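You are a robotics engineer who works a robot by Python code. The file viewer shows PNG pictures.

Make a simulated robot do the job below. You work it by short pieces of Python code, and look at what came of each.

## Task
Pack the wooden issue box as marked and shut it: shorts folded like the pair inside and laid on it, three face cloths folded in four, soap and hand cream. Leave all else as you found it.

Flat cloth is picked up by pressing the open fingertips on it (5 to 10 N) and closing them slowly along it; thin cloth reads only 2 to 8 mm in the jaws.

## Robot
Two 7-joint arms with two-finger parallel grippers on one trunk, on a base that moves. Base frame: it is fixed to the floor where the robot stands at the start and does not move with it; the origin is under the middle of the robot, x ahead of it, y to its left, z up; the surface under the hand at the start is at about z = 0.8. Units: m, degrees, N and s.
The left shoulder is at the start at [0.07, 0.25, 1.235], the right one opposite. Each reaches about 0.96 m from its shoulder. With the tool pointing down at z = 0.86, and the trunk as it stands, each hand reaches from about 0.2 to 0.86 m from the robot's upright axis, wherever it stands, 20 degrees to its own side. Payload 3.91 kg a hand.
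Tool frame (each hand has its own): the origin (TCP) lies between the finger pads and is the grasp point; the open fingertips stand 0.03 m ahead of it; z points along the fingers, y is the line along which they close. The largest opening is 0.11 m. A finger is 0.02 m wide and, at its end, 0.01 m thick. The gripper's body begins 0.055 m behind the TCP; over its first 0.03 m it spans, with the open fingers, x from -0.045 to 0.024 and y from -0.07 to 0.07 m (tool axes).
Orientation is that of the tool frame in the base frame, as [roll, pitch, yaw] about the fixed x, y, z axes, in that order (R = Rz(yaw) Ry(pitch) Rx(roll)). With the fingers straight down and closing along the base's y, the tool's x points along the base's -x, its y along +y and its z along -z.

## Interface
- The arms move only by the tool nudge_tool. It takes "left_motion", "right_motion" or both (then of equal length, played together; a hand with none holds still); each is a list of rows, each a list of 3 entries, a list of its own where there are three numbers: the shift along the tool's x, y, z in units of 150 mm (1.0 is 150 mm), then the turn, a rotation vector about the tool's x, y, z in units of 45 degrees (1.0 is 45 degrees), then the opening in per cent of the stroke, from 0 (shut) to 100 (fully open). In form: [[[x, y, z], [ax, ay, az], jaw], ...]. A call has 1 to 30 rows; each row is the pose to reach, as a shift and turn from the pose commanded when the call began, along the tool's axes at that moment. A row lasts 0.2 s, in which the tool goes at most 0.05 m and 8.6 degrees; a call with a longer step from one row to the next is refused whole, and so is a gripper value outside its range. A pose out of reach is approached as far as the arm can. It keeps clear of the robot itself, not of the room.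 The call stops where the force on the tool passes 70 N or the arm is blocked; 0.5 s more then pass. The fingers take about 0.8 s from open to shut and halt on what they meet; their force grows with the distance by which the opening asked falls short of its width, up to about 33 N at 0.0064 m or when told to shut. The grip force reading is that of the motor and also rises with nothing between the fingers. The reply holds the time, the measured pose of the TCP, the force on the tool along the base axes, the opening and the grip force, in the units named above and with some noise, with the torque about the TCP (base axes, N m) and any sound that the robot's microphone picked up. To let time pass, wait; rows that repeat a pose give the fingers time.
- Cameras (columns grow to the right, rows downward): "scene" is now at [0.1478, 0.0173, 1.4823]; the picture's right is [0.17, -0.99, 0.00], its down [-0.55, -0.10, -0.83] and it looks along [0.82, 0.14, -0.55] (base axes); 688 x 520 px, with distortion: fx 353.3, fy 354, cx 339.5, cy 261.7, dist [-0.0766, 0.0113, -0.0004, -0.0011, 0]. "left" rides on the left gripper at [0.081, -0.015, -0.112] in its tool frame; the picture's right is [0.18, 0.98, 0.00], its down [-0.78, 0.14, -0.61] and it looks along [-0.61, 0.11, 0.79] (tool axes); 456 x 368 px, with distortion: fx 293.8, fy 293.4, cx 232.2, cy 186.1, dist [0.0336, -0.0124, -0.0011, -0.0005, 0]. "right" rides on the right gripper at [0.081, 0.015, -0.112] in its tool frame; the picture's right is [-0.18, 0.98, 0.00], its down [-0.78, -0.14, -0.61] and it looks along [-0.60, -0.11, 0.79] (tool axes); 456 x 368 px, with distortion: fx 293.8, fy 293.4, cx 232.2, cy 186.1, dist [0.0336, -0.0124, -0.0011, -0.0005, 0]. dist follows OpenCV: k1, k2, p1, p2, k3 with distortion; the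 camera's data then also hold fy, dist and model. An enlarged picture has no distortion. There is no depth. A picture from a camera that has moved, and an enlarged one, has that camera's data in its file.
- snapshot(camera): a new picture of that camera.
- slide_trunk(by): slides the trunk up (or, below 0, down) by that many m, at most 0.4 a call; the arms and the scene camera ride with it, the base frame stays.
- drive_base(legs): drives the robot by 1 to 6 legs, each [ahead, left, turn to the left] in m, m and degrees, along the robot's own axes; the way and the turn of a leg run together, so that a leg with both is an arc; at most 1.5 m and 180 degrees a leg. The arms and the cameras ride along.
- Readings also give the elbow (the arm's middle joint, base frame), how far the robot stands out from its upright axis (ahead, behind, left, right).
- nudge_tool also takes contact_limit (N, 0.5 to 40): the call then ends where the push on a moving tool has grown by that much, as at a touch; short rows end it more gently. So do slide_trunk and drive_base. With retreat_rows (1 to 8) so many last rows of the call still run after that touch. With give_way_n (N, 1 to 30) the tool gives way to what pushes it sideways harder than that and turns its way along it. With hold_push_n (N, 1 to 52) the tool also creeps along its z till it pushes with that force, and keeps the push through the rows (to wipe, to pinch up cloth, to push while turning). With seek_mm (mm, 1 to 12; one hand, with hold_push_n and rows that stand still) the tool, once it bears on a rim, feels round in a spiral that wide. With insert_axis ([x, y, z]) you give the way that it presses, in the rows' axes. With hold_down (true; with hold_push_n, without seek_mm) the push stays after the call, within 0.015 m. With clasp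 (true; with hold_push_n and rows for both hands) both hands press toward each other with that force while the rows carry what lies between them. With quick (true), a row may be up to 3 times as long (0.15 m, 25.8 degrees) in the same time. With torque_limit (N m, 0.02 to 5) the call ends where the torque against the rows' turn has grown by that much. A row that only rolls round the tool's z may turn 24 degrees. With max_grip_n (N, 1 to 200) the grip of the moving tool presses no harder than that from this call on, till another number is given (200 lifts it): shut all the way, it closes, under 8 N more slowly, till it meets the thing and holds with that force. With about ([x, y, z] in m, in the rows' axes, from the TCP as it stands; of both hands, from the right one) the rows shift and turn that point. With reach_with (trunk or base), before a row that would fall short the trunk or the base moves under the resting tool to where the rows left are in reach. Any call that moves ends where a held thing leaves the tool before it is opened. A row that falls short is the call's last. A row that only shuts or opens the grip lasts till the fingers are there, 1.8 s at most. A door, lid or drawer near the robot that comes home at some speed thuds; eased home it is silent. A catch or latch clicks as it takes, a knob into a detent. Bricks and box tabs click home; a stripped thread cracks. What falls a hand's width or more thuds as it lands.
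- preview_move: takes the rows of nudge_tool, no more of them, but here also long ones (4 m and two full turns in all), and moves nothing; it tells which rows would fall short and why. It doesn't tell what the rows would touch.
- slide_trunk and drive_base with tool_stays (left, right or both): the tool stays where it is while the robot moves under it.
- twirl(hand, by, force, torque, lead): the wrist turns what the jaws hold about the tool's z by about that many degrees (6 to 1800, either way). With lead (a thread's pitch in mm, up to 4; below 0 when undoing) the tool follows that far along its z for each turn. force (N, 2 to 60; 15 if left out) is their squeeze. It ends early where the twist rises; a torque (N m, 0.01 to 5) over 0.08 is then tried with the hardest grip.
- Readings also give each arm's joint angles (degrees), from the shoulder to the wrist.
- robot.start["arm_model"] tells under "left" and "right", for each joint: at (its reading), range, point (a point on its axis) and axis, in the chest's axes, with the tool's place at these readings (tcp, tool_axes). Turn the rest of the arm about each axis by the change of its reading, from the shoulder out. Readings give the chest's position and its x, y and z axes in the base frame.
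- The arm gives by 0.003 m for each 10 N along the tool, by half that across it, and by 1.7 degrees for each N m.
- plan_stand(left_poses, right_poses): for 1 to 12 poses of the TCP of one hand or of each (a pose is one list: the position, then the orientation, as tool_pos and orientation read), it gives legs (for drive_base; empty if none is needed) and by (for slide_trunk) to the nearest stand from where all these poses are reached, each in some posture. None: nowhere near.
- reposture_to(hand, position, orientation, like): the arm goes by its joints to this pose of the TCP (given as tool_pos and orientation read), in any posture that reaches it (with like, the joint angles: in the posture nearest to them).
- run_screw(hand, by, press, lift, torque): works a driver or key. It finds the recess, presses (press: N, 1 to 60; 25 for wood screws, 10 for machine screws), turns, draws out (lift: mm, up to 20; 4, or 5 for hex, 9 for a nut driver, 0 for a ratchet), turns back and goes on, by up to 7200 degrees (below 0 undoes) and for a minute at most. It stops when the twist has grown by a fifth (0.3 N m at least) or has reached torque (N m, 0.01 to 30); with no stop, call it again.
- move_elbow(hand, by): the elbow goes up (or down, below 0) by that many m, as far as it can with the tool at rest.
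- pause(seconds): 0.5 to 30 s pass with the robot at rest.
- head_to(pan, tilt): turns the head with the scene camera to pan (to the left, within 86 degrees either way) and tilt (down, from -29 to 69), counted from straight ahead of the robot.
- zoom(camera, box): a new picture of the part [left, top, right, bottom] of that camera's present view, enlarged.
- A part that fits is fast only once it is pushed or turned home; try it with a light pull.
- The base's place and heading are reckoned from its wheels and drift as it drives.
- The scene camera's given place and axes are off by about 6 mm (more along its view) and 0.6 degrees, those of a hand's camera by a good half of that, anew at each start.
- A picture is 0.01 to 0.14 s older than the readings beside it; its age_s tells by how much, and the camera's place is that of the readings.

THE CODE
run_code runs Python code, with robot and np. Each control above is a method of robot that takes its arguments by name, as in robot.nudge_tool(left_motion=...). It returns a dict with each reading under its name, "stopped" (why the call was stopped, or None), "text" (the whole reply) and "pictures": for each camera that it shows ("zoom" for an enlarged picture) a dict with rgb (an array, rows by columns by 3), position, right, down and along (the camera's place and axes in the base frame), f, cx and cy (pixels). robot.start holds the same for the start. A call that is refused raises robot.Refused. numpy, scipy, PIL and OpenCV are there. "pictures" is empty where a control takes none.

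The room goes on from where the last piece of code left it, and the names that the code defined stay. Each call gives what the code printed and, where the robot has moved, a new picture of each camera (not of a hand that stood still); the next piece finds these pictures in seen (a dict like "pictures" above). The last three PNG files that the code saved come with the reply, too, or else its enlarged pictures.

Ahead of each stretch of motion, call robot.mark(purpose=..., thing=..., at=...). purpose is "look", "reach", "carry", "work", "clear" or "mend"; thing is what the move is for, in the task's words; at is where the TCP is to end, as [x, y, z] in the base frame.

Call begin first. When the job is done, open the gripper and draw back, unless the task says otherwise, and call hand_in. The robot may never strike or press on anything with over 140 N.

Request:
begin()

```text
The code runs in /workdir/runs/start0.
clock: 0.0
left_tool_pos: [0.5632, 0.3848, 1.2992]
left_orientation: [179.8, -0.1, -179.6]
left_contact_force: [0.0, 0.0, 0.0]
left_moment: [0.0, 0.0, 0.0]
left_grip_width: 0.11
left_grasp_force: 0.1
left_joint angles: [141.7, 52.6, -125.1, 91.2, 118.8, -98.3, 31.7]
left_elbow: [0.2379, 0.5582, 1.4292]
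right_tool_pos: [0.4926, -0.1022, 1.3205]
right_orientation: [-179.8, 0.4, 179.7]
right_contact_force: [0.0, 0.0, 0.0]
right_moment: [0.0, 0.0, 0.0]
right_grip_width: 0.11
right_grasp_force: 0.1
right_joint angles: [128.0, 31.4, -95.6, 101.0, -56.0, 97.8, -109.3]
right_elbow: [0.3481, -0.441, 1.45]
trunk travel left (down, up): [-0.67, 0.27]
robot x, y, heading: [0.0014, 0.001, -0.1]
stands out: [0.62, 0.29, 0.64, 0.51]
chest position: [0.0044, 0.001, 1.2348]
chest axes: [[1.0, 0.0, -0.0036], [0.0, 1.0, -0.0008], [0.0036, 0.0008, 1.0]]
head pan, tilt: [9.9, 33.4]
at 0 s; pictures: scene, right, left
```

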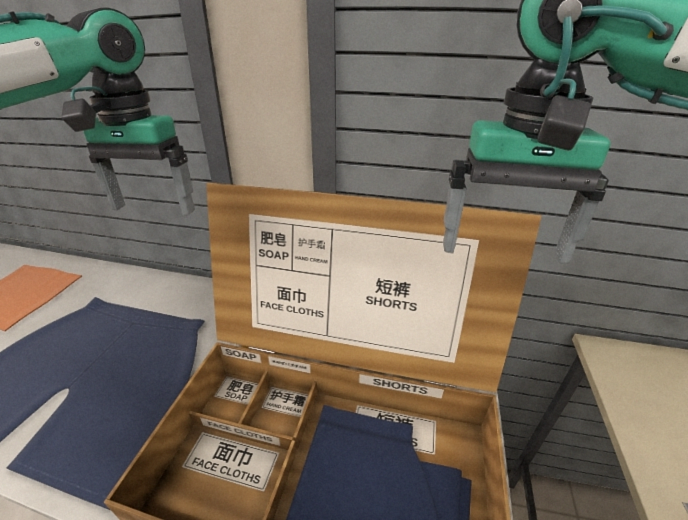

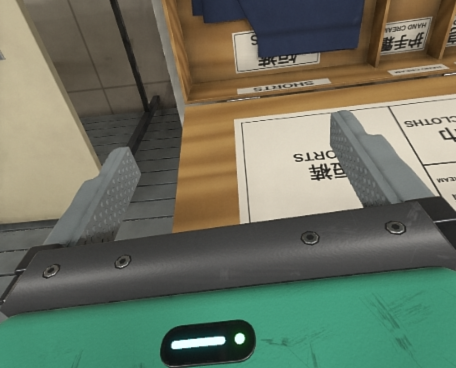

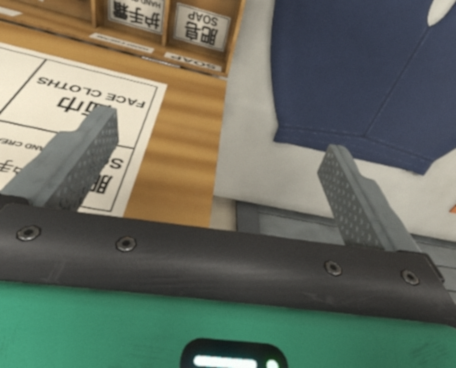

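```python
import numpy as np, cv2, json
from PIL import Image
print(robot.start.keys())
print({k:v for k,v in robot.start['pictures']['scene'].items() if k!='rgb'})
print(robot.start['arm_model'])
PICS={}
def save(p,name,scale=1):
    im=Image.fromarray(p['rgb'])
    if scale!=1: im=im.resize((int(im.width*scale),int(im.height*scale)),Image.LANCZOS)
    im.save(name+'.png'); PICS[name]=p
PICS['s0']=robot.start['pictures']['scene'];PICS['l0']=robot.start['pictures']['left'];PICS['r0']=robot.start['pictures']['right']
robot.mark(purpose="look",thing="table with the box, shorts, face cloths, soap and hand cream",at=[0.56,0.38,1.3])
r=robot.head_to(pan=45,tilt=45)
print(r['text'])
p=robot.snapshot(camera='scene')['pictures']['scene']; save(p,'s1',2)
```

```text
dict_keys(['stopped', 'text', 'clock', 'left_tool_pos', 'left_orientation', 'left_contact_force', 'left_moment', 'left_grip_width', 'left_grasp_force', 'left_joint angles', 'left_elbow', 'right_tool_pos', 'right_orientation', 'right_contact_force', 'right_moment', 'right_grip_width', 'right_grasp_force', 'right_joint angles', 'right_elbow', 'trunk travel left (down, up)', 'robot x, y, heading', 'stands out', 'chest position', 'chest axes', 'head pan, tilt', 'pictures', 'arm_model'])
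{'position': array([0.1478, 0.0173, 1.4823]), 'right': array([ 1.714e-01, -9.852e-01,  2.000e-04]), 'down': array([-0.5457, -0.0951, -0.8326]), 'along': array([ 0.8203,  0.1425, -0.5539]), 'f': 353.3, 'cx': 339.5, 'cy': 261.7, 'fy': 354.0, 'dist': array([-0.0766,  0.0113, -0.0004, -0.0011,  0.    ]), 'model': 'radial', 'age_s': 0.022}
{'left': {'at': [141.71, 52.56, -125.08, 91.24, 118.8, -98.31, 31.65], 'range': [[-66.0, 170.0], [-23.0, 147.0], [-147.0, 147.0], [2.0, 144.0], [-164.0, 164.0], [-115.0, 115.0], [-172.0, 172.0]], 'point': [[0.0656, 0.1734, 0.0007], [0.0656, 0.249, 0.0008], [0.1106, 0.3442, 0.0583], [0.2326, 0.5564, 0.1956], [0.3405, 0.5112, 0.2225], [0.5531, 0.3816, 0.2593], [0.5533, 0.3819, 0.2043]], 'axis': [[0.0, -1.0, -0.0008], [-0.7871, -0.0005, 0.6168], [-0.375, -0.7936, -0.4792], [0.3626, 0.3501, -0.8636], [-0.8448, 0.5147, -0.146], [-0.5195, -0.8545, -0.0067], [-0.0048, -0.0049, 1.0]], 'slides': [False, False, False, False, False, False, False], 'tcp': [0.554, 0.3826, 0.0693], 'tool_axes': [[-1.0, -0.0062, -0.0048], [-0.0062, 1.0, 0.0049], [0.0048, 0.0049, -1.0]]}, 'right': {'at': [128.04, 31.39, -95.62, 101.02, -55.95, 97.81, -109.28], 'range': [[-66.0, 170.0], [-23.0, 147.0], [-147.0, 147.0], [2.0, 144.0], [-164.0, 164.0], [-115.0, 115.0], [-172.0, 172.0]], 'point': [[0.0656, -0.1754, 0.0004], [0.0656, -0.251, 0.0004], [0.146, -0.3136, 0.0637], [0.3431, -0.4425, 0.2165], [0.3972, -0.339, 0.2443], [0.4804, -0.1042, 0.2793], [0.4812, -0.1042, 0.2243]], 'axis': [[0.0, -1.0, -0.0008], [0.6191, 0.0007, -0.7853], [0.6704, -0.5213, 0.5281], [-0.5761, 0.0829, 0.8132], [0.3308, 0.9334, 0.1393], [-0.9418, 0.3358, -0.013], [0.0133, -0.0012, -0.9999]], 'slides': [False, False, False, False, False, False, False], 'tcp': [0.483, -0.1044, 0.0893], 'tool_axes': [[-0.9999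, 0.006, -0.0133], [0.006, 1.0, -0.0011], [0.0133, -0.0012, -0.9999]]}}
clock: 1.4
left_tool_pos: [0.5629, 0.3846, 1.299]
left_orientation: [179.9, -0.2, -179.6]
left_contact_force: [0.0, 0.0, 0.0]
left_moment: [0.0, 0.0, 0.0]
left_grip_width: 0.11
left_grasp_force: 0.1
left_joint angles: [141.7, 52.6, -125.1, 91.3, 118.9, -98.3, 31.7]
left_elbow: [0.2379, 0.5582, 1.4292]
right_tool_pos: [0.4922, -0.1024, 1.3208]
right_orientation: [-179.8, 0.3, 179.7]
right_contact_force: [0.1, -0.1, 0.0]
right_moment: [0.01, 0.01, 0.0]
right_grip_width: 0.11
right_grasp_force: 0.1
right_joint angles: [128.1, 31.4, -95.6, 101.0, -55.9, 97.9, -109.3]
right_elbow: [0.348, -0.4411, 1.451]
trunk travel left (down, up): [-0.67, 0.27]
robot x, y, heading: [0.0014, 0.001, -0.1]
stands out: [0.62, 0.29, 0.64, 0.51]
chest position: [0.0044, 0.0011, 1.2348]
chest axes: [[1.0, 0.0, -0.0036], [0.0, 1.0, -0.0008], [0.0036, 0.0008, 1.0]]
head pan, tilt: [45.0, 45.0]
at 1 s; pictures: scene, s1.png
```

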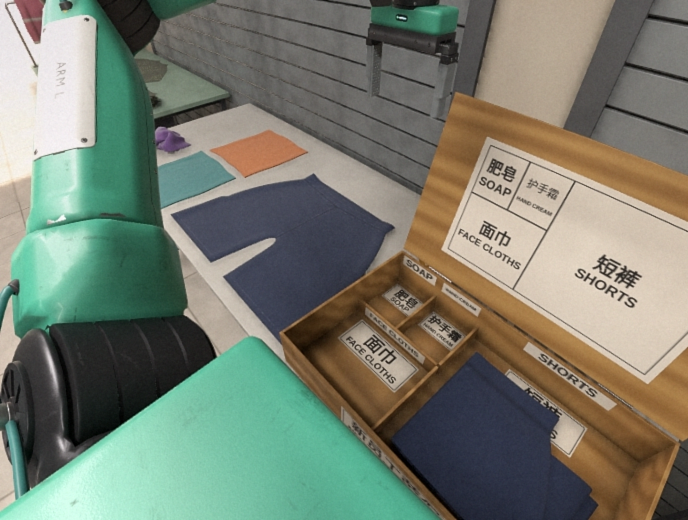

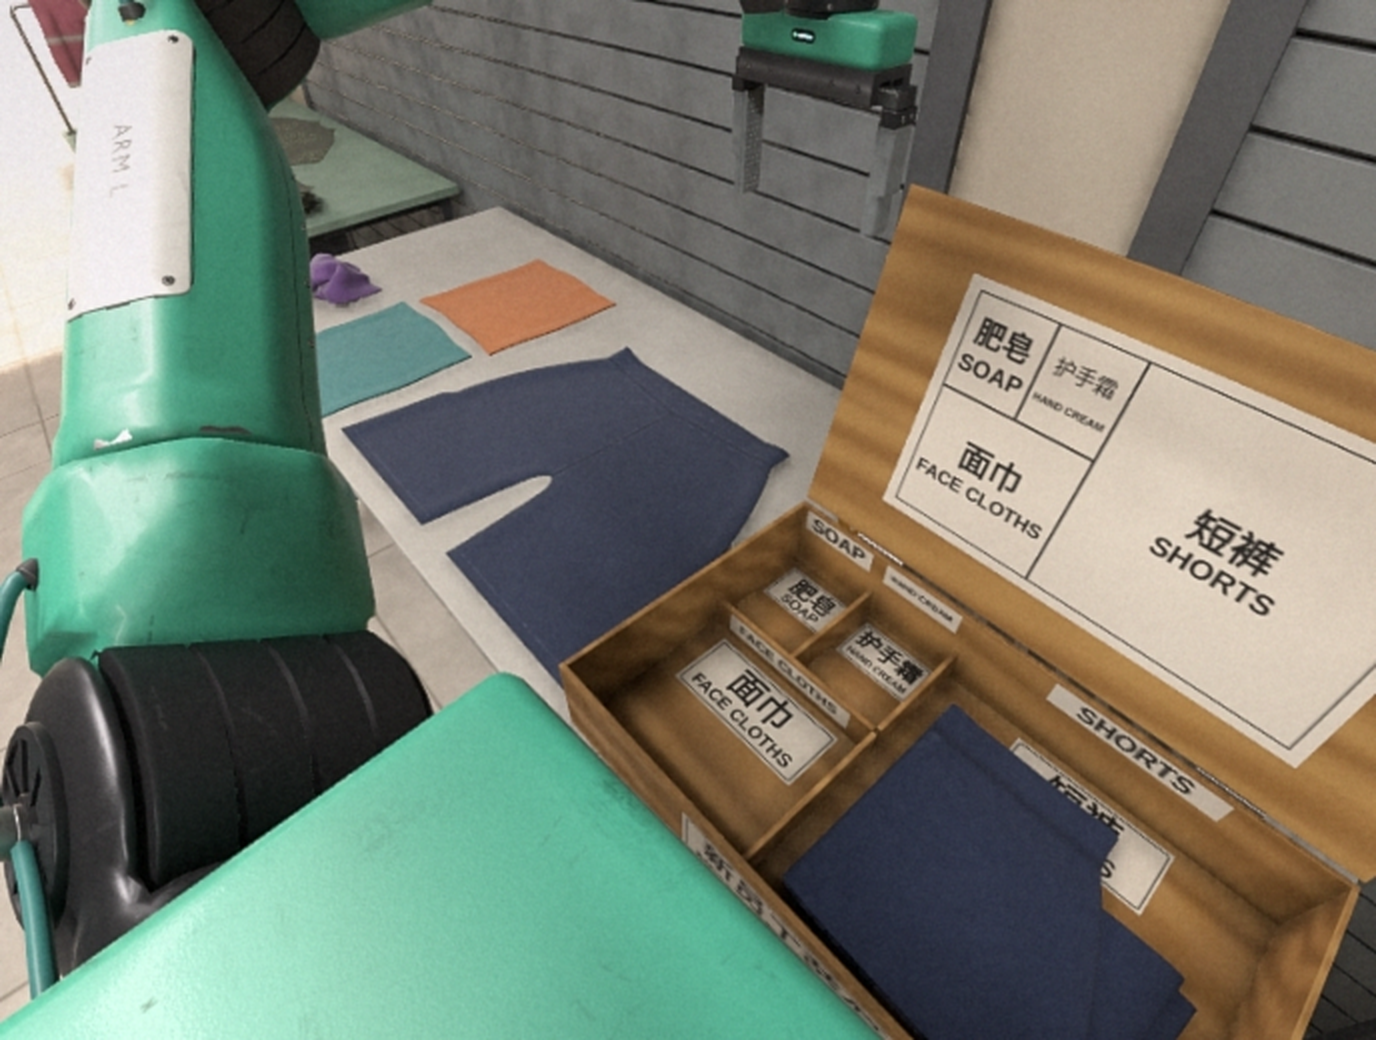

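```python
z=robot.zoom(camera='scene',box=[130,50,330,210])['pictures']['zoom']; save(z,'z1')
print(z['rgb'].shape,{k:v for k,v in z.items() if k!='rgb'})
r=robot.head_to(pan=0,tilt=56)
p=robot.snapshot(camera='scene')['pictures']['scene']; save(p,'s2',2)
z=robot.zoom(camera='scene',box=[180,120,560,406])['pictures']['zoom']; save(z,'z2')
```

```text
(516, 688, 3) {'position': array([0.1157, 0.0617, 1.4643]), 'right': array([ 0.707 , -0.7072, -0.0019]), 'down': array([-0.5022, -0.5001, -0.7055]), 'along': array([ 0.4979,  0.4997, -0.7088]), 'f': 1066.9, 'cx': 691.3, 'cy': 672.1, 'age_s': 0.027}
at 3 s; pictures: scene, z1.png, s2.png, z2.png
```

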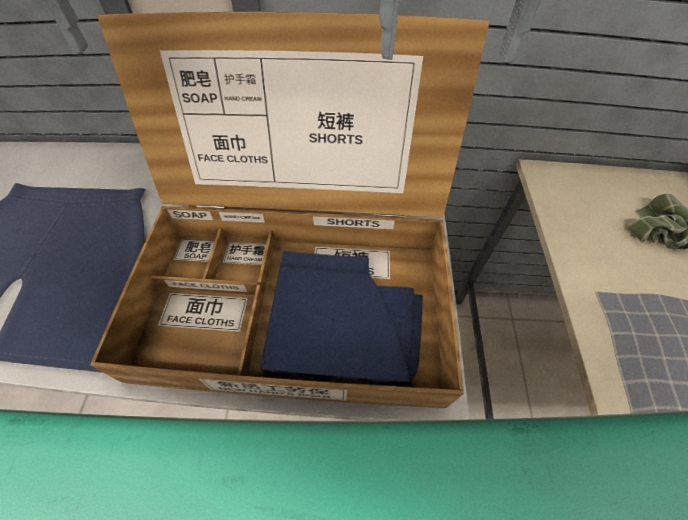

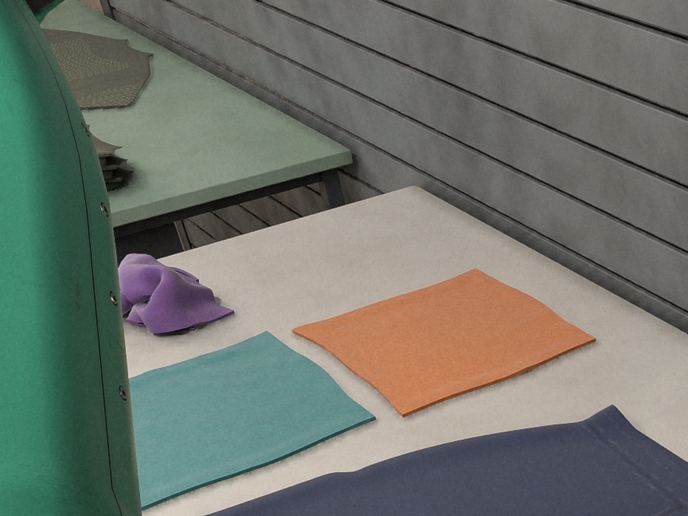

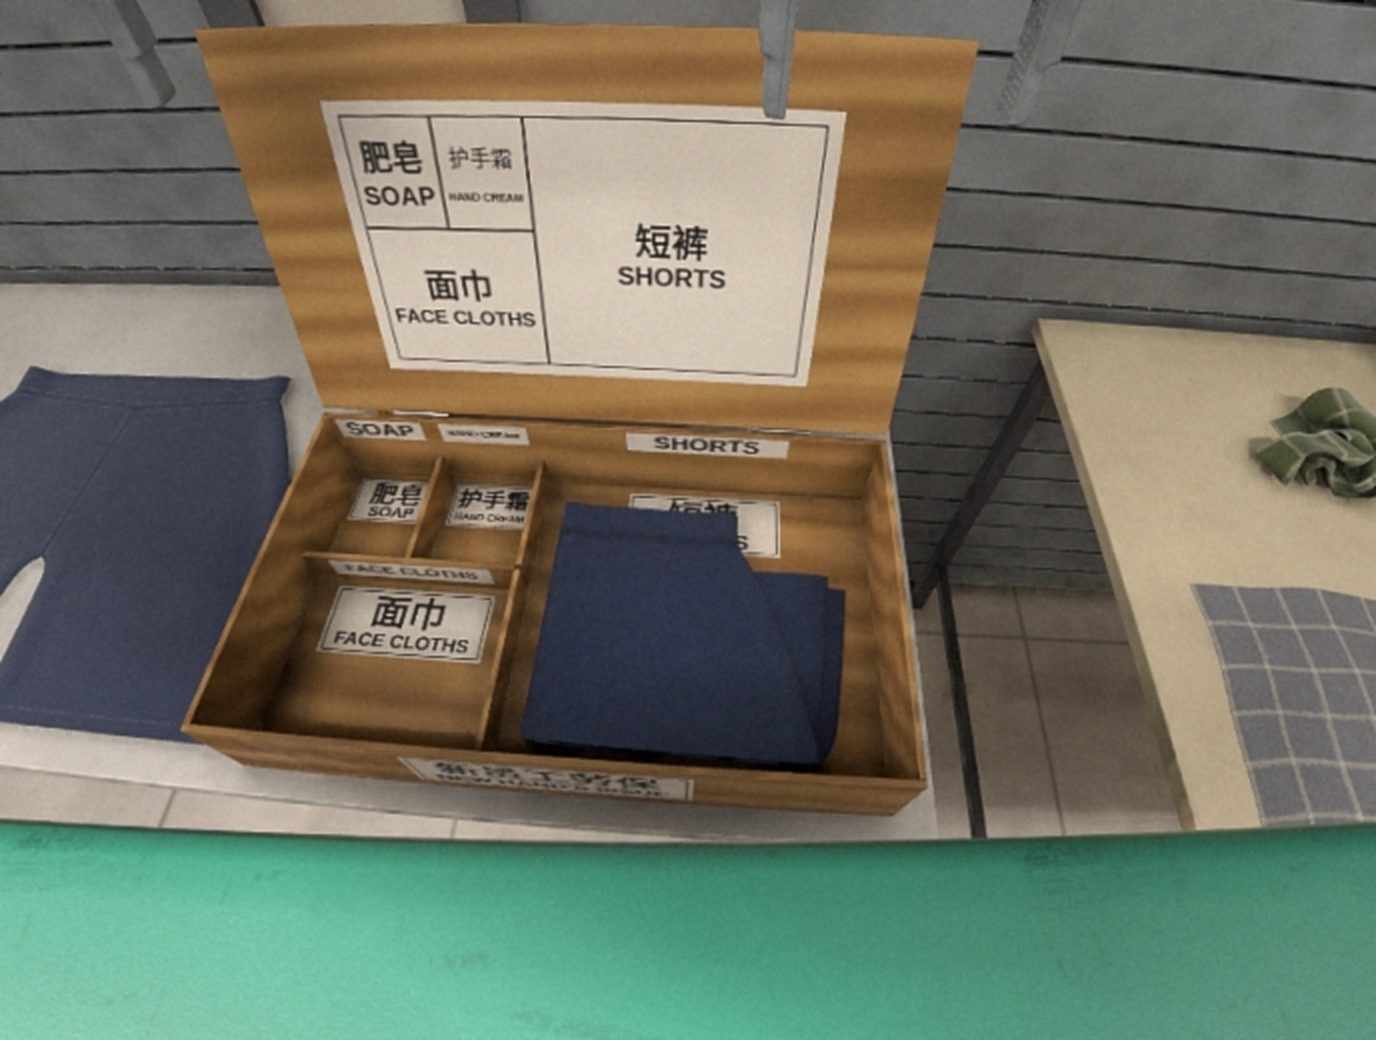

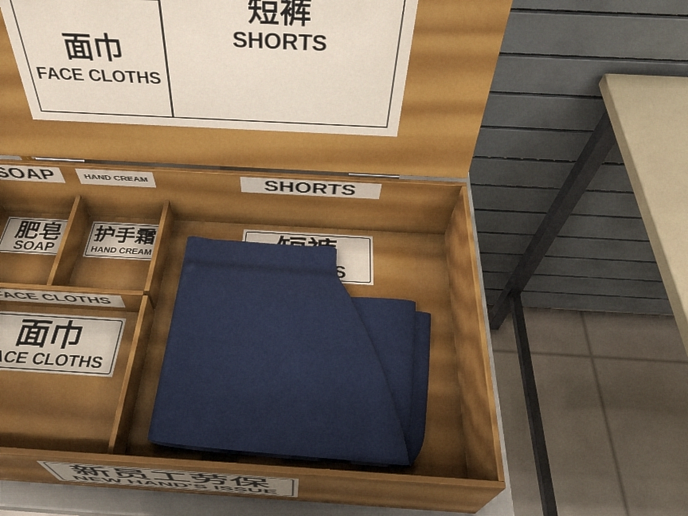

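```python
z=robot.zoom(camera='scene',box=[250,235,450,400])['pictures']['zoom']; 
g=(255*(z['rgb']/255.)**0.55).astype(np.uint8); PICS['z3']=z; Image.fromarray(g).resize((1376,1032),Image.LANCZOS).save('z3.png')
z=robot.zoom(camera='scene',box=[80,190,290,400])['pictures']['zoom']; save(z,'z4',1.5)
z=robot.zoom(camera='scene',box=[160,340,460,430])['pictures']['zoom']; save(z,'z5',1.5)
```

```text
at 3 s; pictures: z3.png, z4.png, z5.png
```

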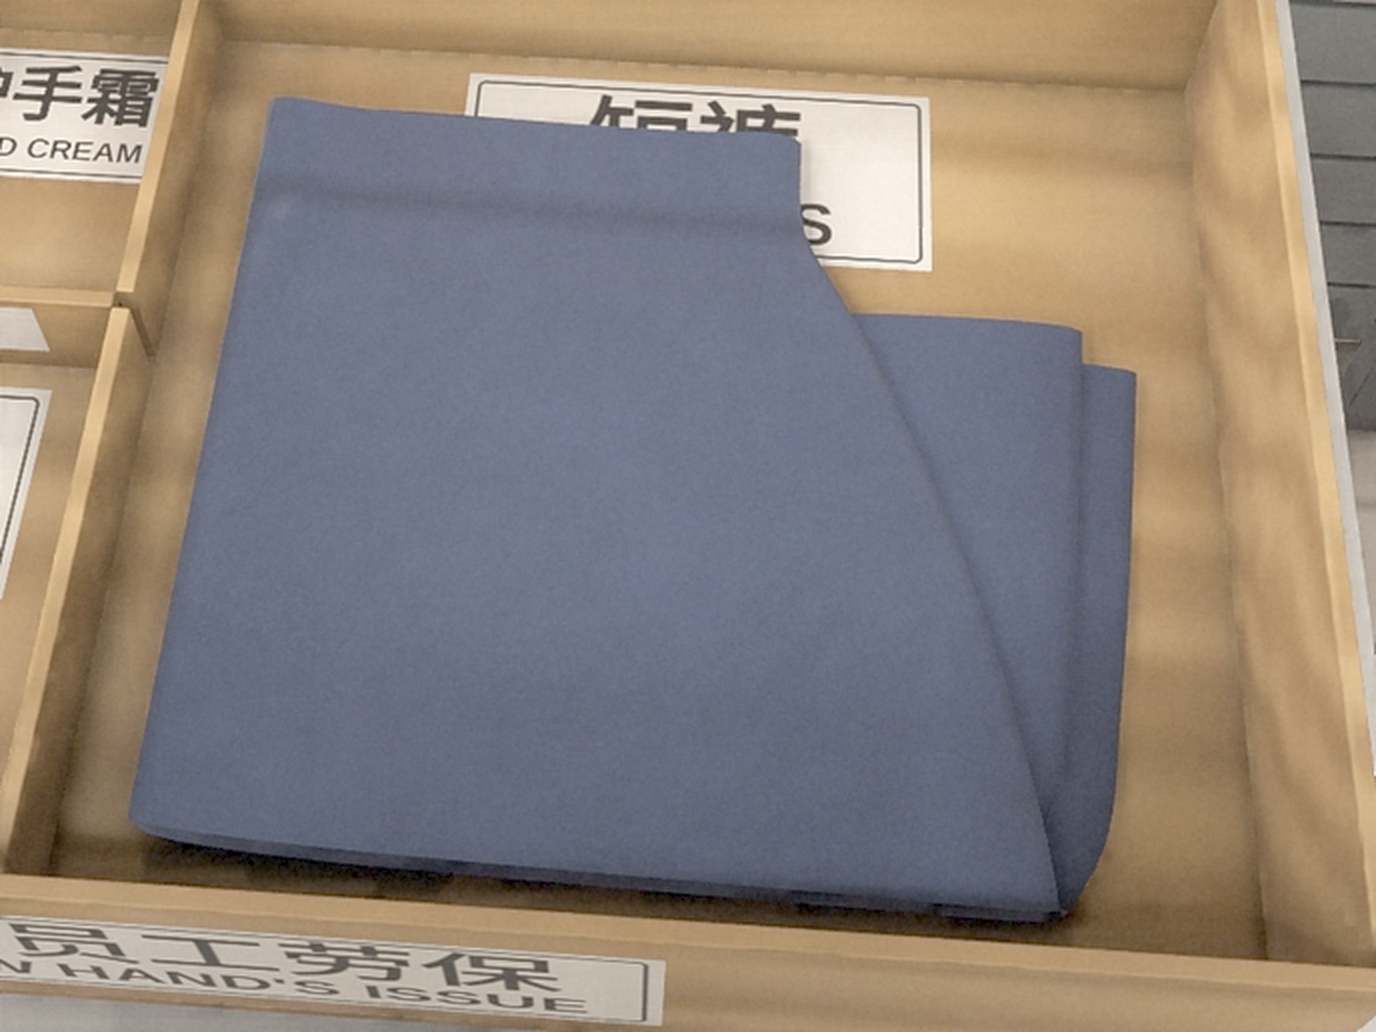

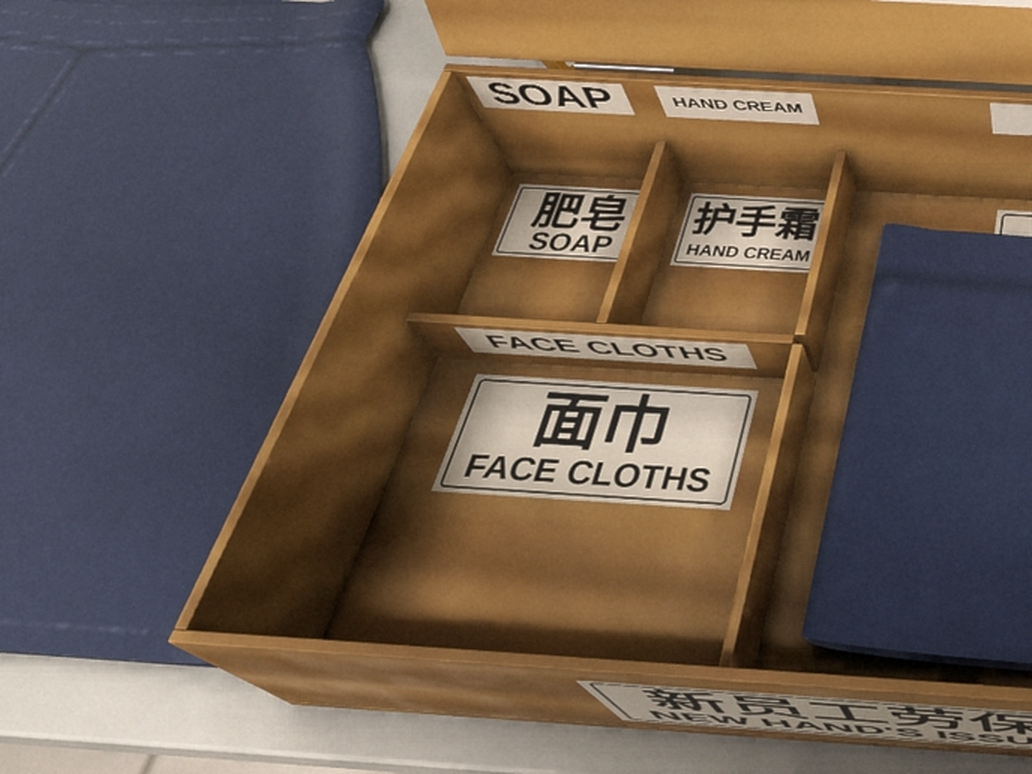

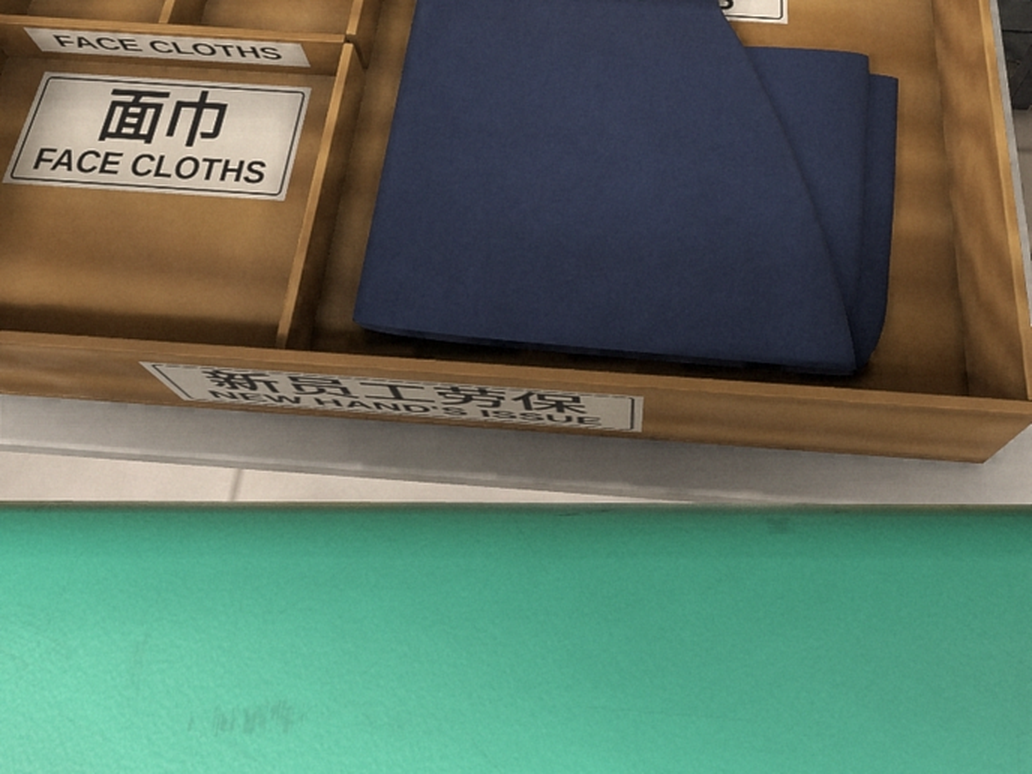

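```python
from scipy.spatial.transform import Rotation as Rot
np.set_printoptions(precision=4,suppress=True)
def Kd(p):
    K=np.array([[p['f'],0,p['cx']],[0,p.get('fy',p['f']),p['cy']],[0,0,1.]])
    d=np.array(p.get('dist',np.zeros(5)),float)
    return K,d
def ray(p,u,v):
    K,d=Kd(p)
    x,y=cv2.undistortPointsIter(np.array([[[u,v]]],float),K,d,None,None,(cv2.TERM_CRITERIA_COUNT|cv2.TERM_CRITERIA_EPS,50,1e-9))[0,0]
    r=x*np.array(p['right'])+y*np.array(p['down'])+np.array(p['along'])
    return np.array(p['position']),r/np.linalg.norm(r)
def bp(p,u,v,z):
    o,r=ray(p,u,v); return o+r*(z-o[2])/r[2]
def proj(p,P):
    K,d=Kd(p); P=np.atleast_2d(np.array(P,float))-np.array(p['position'])
    C=np.stack([P@np.array(p['right']),P@np.array(p['down']),P@np.array(p['along'])],1)
    uv=cv2.projectPoints(C,np.zeros(3),np.zeros(3),K,d)[0][:,0]
    return uv
def tri(*obs):
    A=np.zeros((3,3));b=np.zeros(3);rs=[]
    for p,u,v in obs:
        o,r=ray(p,u,v);M=np.eye(3)-np.outer(r,r);A+=M;b+=M@o;rs.append((o,r))
    X=np.linalg.solve(A,b)
    return X,[float(np.linalg.norm(np.cross(X-o,r))) for o,r in rs]
def ortho(p,z,x0,x1,y0,y1,res=0.001,grid=0.05,gamma=1.0,name=None,marks=()):
    # up = +x, left = +y
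    H=int(round((x1-x0)/res));W=int(round((y1-y0)/res))
    X=x1-(np.arange(H)+.5)*res;Y=y1-(np.arange(W)+.5)*res
    P=np.stack([np.repeat(X,W),np.tile(Y,H),np.full(H*W,z)],1)-np.array(p['position'])
    C=np.stack([P@np.array(p['right']),P@np.array(p['down']),P@np.array(p['along'])],1)
    K,d=Kd(p);zz=np.maximum(C[:,2],1e-3);x=C[:,0]/zz;y=C[:,1]/zz;r2=x*x+y*y
    f=1+d[0]*r2+d[1]*r2*r2+d[4]*r2**3
    u=K[0,0]*(x*f+2*d[2]*x*y+d[3]*(r2+2*x*x))+K[0,2];v=K[1,1]*(y*f+d[2]*(r2+2*y*y)+2*d[3]*x*y)+K[1,2]
    bad=(C[:,2]<1e-2)|(r2>2.5);u[bad]=-10;v[bad]=-10
    im=cv2.remap(p['rgb'],u.reshape(H,W).astype(np.float32),v.reshape(H,W).astype(np.float32),cv2.INTER_CUBIC)
    if gamma!=1: im=(255*(im/255.)**gamma).astype(np.uint8)
    im=im.copy()
    if grid:
        ov=im.copy()
        for gx in np.arange(np.ceil(x0/grid-1e-6)*grid,x1,grid):
            r=int(round((x1-gx)/res));cv2.line(ov,(0,r),(W,r),(255,255,0),1)
        for gy in np.arange(np.ceil(y0/grid-1e-6)*grid,y1,grid):
            c=int(round((y1-gy)/res));cv2.line(ov,(c,0),(c,H),(255,255,0),1)
        im=cv2.addWeighted(ov,.3,im,.7,0)
        for gx in np.arange(np.ceil(x0/grid-1e-6)*grid,x1,grid):
            r=int(round((x1-gx)/res));cv2.putText(im,'%.2f'%gx,(2,r-2),0,.42,(255,0,0),1,cv2.LINE_AA)
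        for gy in np.arange(np.ceil(y0/grid-1e-6)*grid,y1,grid):
            c=int(round((y1-gy)/res));cv2.putText(im,'%.2f'%gy,(c+2,12),0,.42,(255,0,0),1,cv2.LINE_AA)
    for m in marks:
        cv2.circle(im,(int((y1-m[1])/res),int((x1-m[0])/res)),4,(255,0,0),-1)
    if name: Image.fromarray(im).save(name+'.png')
    return im
s0,s1,s2=PICS['s0'],PICS['s1'],PICS['s2']
print('box FL top',tri((s0,105,503),(s1,280,332),(s2,91.5,364.5)))
print('lid TL',tri((s0,207,183),(s1,456,92.5),(s2,98.5,15)))
print('box BL top',tri((s0,218,344),(s1,404,252),(s2,162,206),(PICS['l0'],228,76)))
print('box BR top',tri((s0,498,392),(s1,680,441),(s2,444,219),(PICS['r0'],186,102)))
print('waist R',tri((s0,204,320),(s1,395,228),(s2,145,189),(PICS['l0'],274,141)))
print('waist L',tri((s0,96,297),(s1,314,174),(s2,16,183),(PICS['l0'],425,175)))
r=robot.head_to(pan=-55,tilt=35)
p=robot.snapshot(camera='scene')['pictures']['scene']; save(p,'s3',2)
```

```text
box FL top (array([0.302 , 0.4137, 0.8863]), [0.00046776564244334676, 0.0029047870128947953, 0.0024718563635925395])
lid TL (array([0.7649, 0.3955, 1.2243]), [0.0004995688113185262, 0.0004756457700429923, 0.0008479056917554427])
box BL top (array([0.6522, 0.3894, 0.8831]), [0.002160435149494032, 0.005564237918420427, 0.0014950164757530319, 0.007228134602353751])
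box BR top (array([ 0.6129, -0.2149,  0.8938]), [0.004171350772366576, 0.004512520478727366, 0.005246574395842962, 0.0010559533694403276])
waist R (array([0.8168, 0.5327, 0.7775]), [0.0037116163457349602, 0.004941519224665902, 0.0018749315824697483, 0.0065933437232065465])
waist L (array([0.8405, 0.929 , 0.7873]), [0.005451343875743589, 0.0078124259625480365, 0.0038750743378292434, 0.016580954410328936])
at 5 s; pictures: scene, s3.png
```

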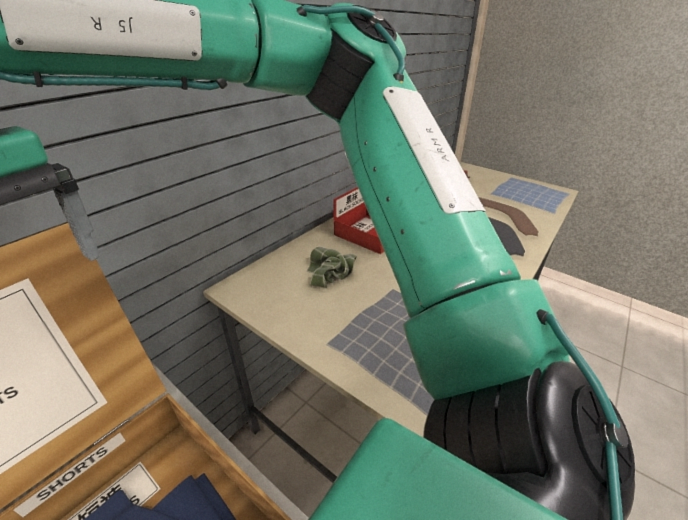

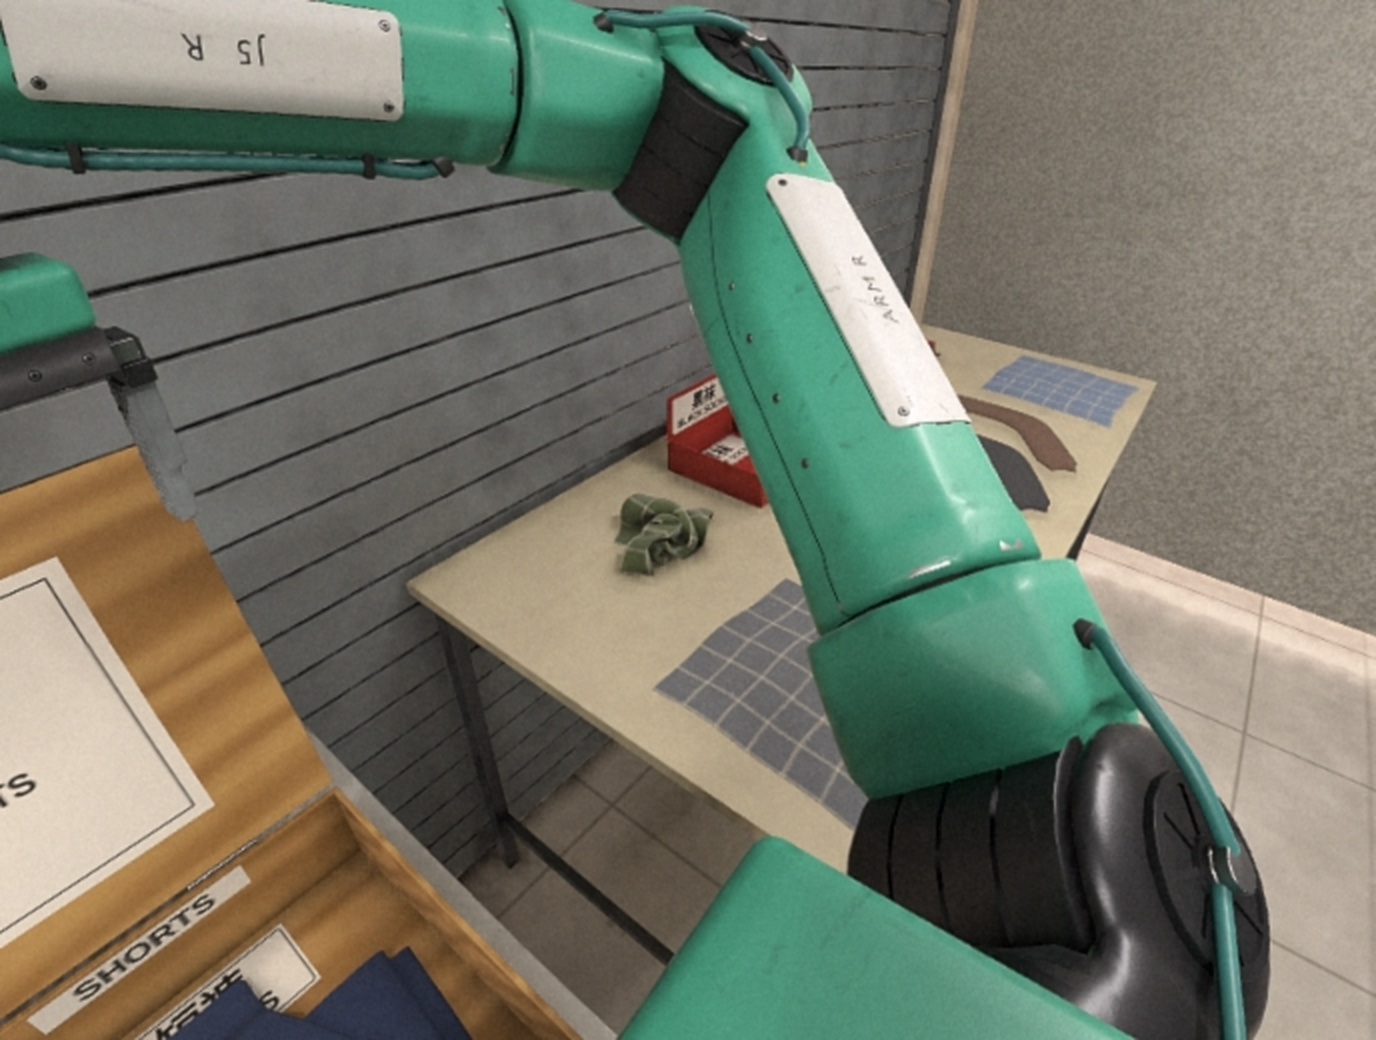

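```python
ortho(s1,0.80,0.15,1.15,0.2,1.9,res=0.00125,grid=0.1,name='o1')
ortho(s2,0.80,0.15,1.15,-0.6,1.1,res=0.00125,grid=0.1,name='o2')
```

```text
at 5 s; pictures: o1.png, o2.png
```

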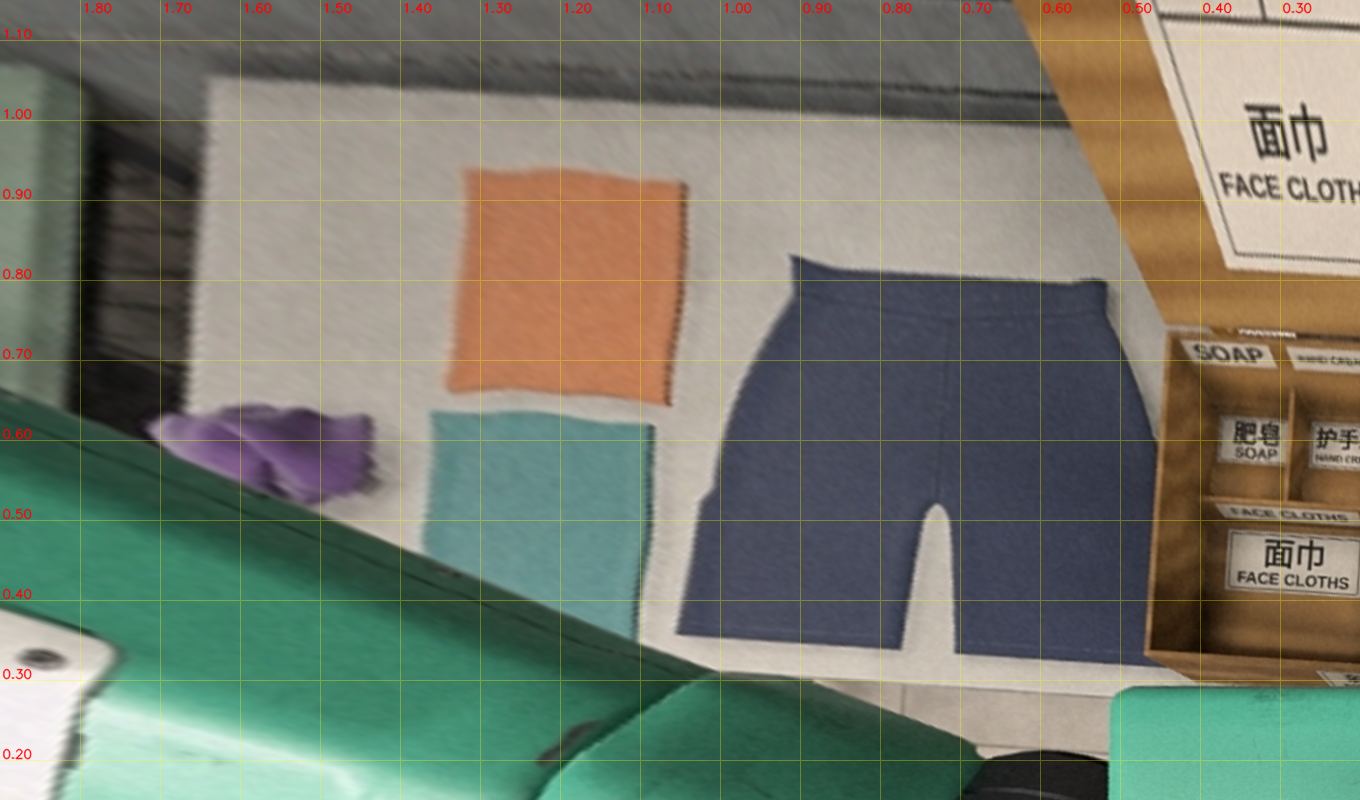

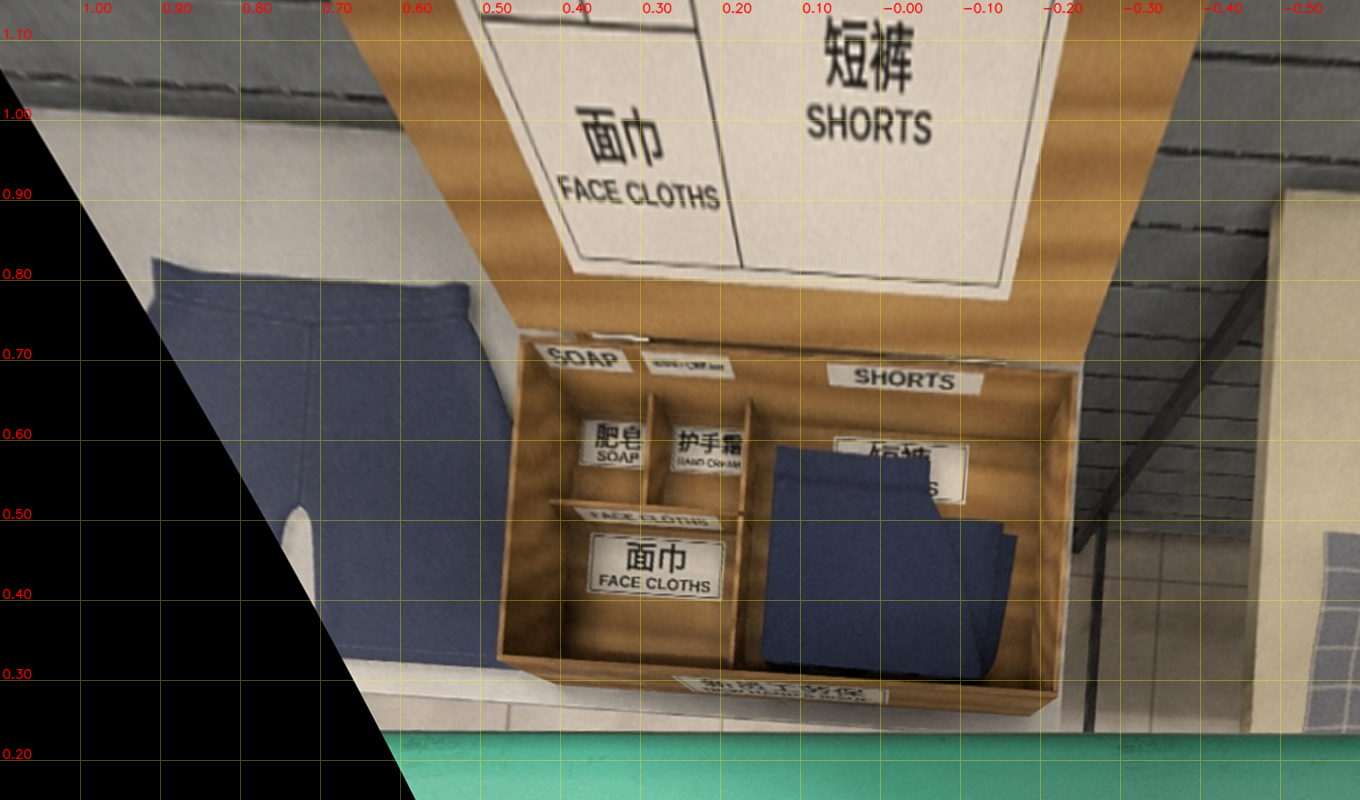

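```python
from scipy.spatial.transform import Slerp
from scipy.interpolate import CubicSpline, PchipInterpolator
ST={'r':r}
def upd(r):
    ST['r']=r; return r
def pose(h):
    r=ST['r']; return np.array(r[h+'_tool_pos'],float),Rot.from_euler('xyz',r[h+'_orientation'],degrees=True)
def down(yaw,lean=0,lean_dir=0):
    # tool pointing down with tool x at heading yaw; then wrist leaned by lean toward heading lean_dir
    R=Rot.from_euler('xyz',[180,0,yaw],degrees=True)
    a=np.radians(lean_dir); ax=np.array([-np.sin(a),np.cos(a),0])
    return Rot.from_rotvec(ax*np.radians(lean))*R
def row(p0,R0,p,R,jaw):
    return [list(map(float,R0.inv().apply(np.array(p)-p0)/0.15)),list(map(float,(R0.inv()*R).as_rotvec(degrees=True)/45)),float(np.clip(jaw/0.11*100,0,100))]
def prev(L=None,R=None):
    kw={}
    for h,w in (('left',L),('right',R)):
        if w is not None:
            p0,R0=pose(h); kw[h+'_motion']=[row(p0,R0,p,Rr,j) for p,Rr,j in w]
    try:
        return robot.preview_move(**kw)
    except robot.Refused as e:
        return {'text':'REFUSED '+str(e)}
for yl,yr in ((90,270),(270,90),(90,90),(270,270)):
    o=prev(L=[([0.68,0.05,1.0],down(yl),.05),([0.68,0.02,0.83],down(yl),.05)],R=[([0.36,0.0,1.0],down(yr),.05),([0.36,0.12,0.83],down(yr),.05)])
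    print(yl,yr,o['text'])
print(o.keys())
```

```text
90 270 every row is in reach
270 90 every row is in reach
90 90 every row is in reach
270 270 every row is in reach
dict_keys(['stopped', 'text', 'every row is in reach', 'pictures'])
at 5 s; pictures: scene
```

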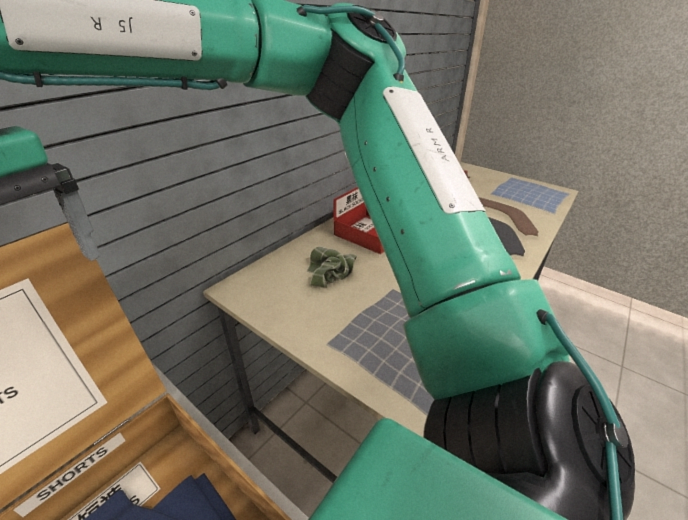

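```python
for yl,yr in ((90,270),(270,270),(90,90)):
  for v0 in (0.15,0.2,0.25,0.3):
    o=prev(L=[([0.70,v0-0.1,1.0],down(yl),.05),([0.70,v0-0.1,0.83],down(yl),.05)],R=[([0.37,0.0,1.0],down(yr),.05),([0.37,v0,0.83],down(yr),.05)])
    print('pick',yl,yr,v0,o['text'][:400])
for vv in (-0.05,-0.1,-0.15,-0.2):
    o=prev(L=[([0.70,0.1,1.0],down(270),.05),([0.70,vv,0.85],down(270,20,270),.05)],R=[([0.37,0.0,1.0],down(270),.05),([0.37,vv-0.1,0.85],down(270),.05)])
    print('place',vv,o['text'][:400])
```

```text
pick 90 270 0.15 every row is in reach
pick 90 270 0.2 every row is in reach
pick 90 270 0.25 every row is in reach
pick 90 270 0.3 right hand would fall short: row 2 (row 2: the arm would meet the robot's body; short by 0.031 m and 0.0 degrees; no clear posture reaches the last pose from here; it does with the base 0.071 m ahead and 0.071 to the left; it does with the tool turned by [11.0, 11.0, 0.0] degrees about the base axes; with reach_with the robot looks for a place from which the rows are in reach)
pick 270 270 0.15 every row is in reach
pick 270 270 0.2 every row is in reach
pick 270 270 0.25 every row is in reach
pick 270 270 0.3 right hand would fall short: row 2 (row 2: the arm would meet the robot's body; short by 0.031 m and 0.0 degrees; no clear posture reaches the last pose from here; it does with the base 0.071 m ahead and 0.071 to the left; it does with the tool turned by [11.0, 11.0, 0.0] degrees about the base axes; with reach_with the robot looks for a place from which the rows are in reach)
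pick 90 90 0.15 every row is in reach
pick 90 90 0.2 every row is in reach
pick 90 90 0.25 every row is in reach
pick 90 90 0.3 right hand would fall short: row 2 (row 2: the arm would meet the robot's body; short by 0.029 m and 0.0 degrees; no clear posture reaches the last pose from here; it does with the base 0.071 m ahead and 0.071 to the left; it does with the tool turned by [11.0, 11.0, 0.0] degrees about the base axes; with reach_with the robot looks for a place from which the rows are in reach)
place -0.05 every row is in reach
place -0.1 left hand would fall short: row 2 (row 2: joint 2 at its end (1 is at the shoulder); short by 0.018 m and 1.0 degrees; the last pose is in reach with the trunk moved by -0.1 m; with reach_with the robot looks for a place from which the rows are in reach)
place -0.15 left hand would fall short: row 2 (row 2: joint 2 at its end (1 is at the shoulder); short by 0.058 m and 5.0 degrees; no clear posture reaches the last pose from here; it does with the base 0.071 m ahead and -0.071 to the left; it does with the tool turned by [-21.0, -20.0, -7.0] degrees about the base axes; with reach_with the robot looks for a place from which the rows are in reach)
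right hand 
place -0.2 left hand would fall short: row 2 (row 2: joint 2 at its end (1 is at the shoulder); short by 0.097 m and 6.0 degrees; no clear posture reaches the last pose from here; it does with the base 0.071 m ahead and -0.071 to the left and the trunk moved by -0.15; with reach_with the robot looks for a place from which the rows are in reach)
right hand would fall short: row 2 (row 2: joint 3, 7 at its end
at 5 s; pictures: scene
```

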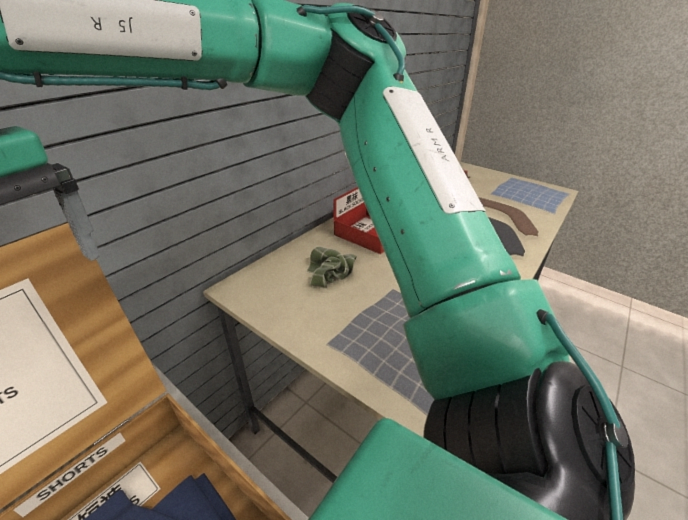

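```python
robot.mark(purpose="reach",thing="shorts",at=[0.63,1.23,1.3])
r=upd(robot.drive_base(legs=[[0.022,0.87,-3.2]]))
print(r['text'])
r=upd(robot.head_to(pan=0,tilt=48))
p=robot.snapshot(camera='scene')['pictures']['scene']; save(p,'s4',2)
PICS['l4']=robot.snapshot(camera='left')['pictures']['left'];PICS['r4']=robot.snapshot(camera='right')['pictures']['right']
ortho(p,0.80,0.15,1.15,0.1,1.8,res=0.00125,grid=0.1,name='o4')
```

```text
clock: 9.3
left_tool_pos: [0.6269, 1.2478, 1.2994]
left_orientation: [179.8, -0.2, 177.6]
left_contact_force: [-0.4, 0.1, -0.6]
left_moment: [-0.02, -0.04, 0.0]
left_grip_width: 0.11
left_grasp_force: 0.1
left_joint angles: [141.7, 52.5, -125.0, 91.2, 118.9, -98.3, 31.6]
left_elbow: [0.3098, 1.437, 1.4289]
right_tool_pos: [0.5325, 0.7644, 1.3203]
right_orientation: [-179.8, 0.3, 176.9]
right_contact_force: [-0.1, -0.1, 0.1]
right_moment: [0.0, -0.01, 0.0]
right_grip_width: 0.11
right_grasp_force: 0.2
right_joint angles: [128.0, 31.4, -95.6, 101.0, -56.0, 97.9, -109.3]
right_elbow: [0.3721, 0.4341, 1.4502]
trunk travel left (down, up): [-0.67, 0.27]
robot x, y, heading: [0.0447, 0.8928, -2.8]
stands out: [0.62, 0.29, 0.64, 0.51]
chest position: [0.05, 0.8917, 1.2348]
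chest axes: [[0.9988, -0.0485, -0.0036], [0.0485, 0.9988, 0.0], [0.0036, -0.0002, 1.0]]
head pan, tilt: [-55.0, 34.9]
at 11 s; pictures: scene, right, left, s4.png, o4.png
```

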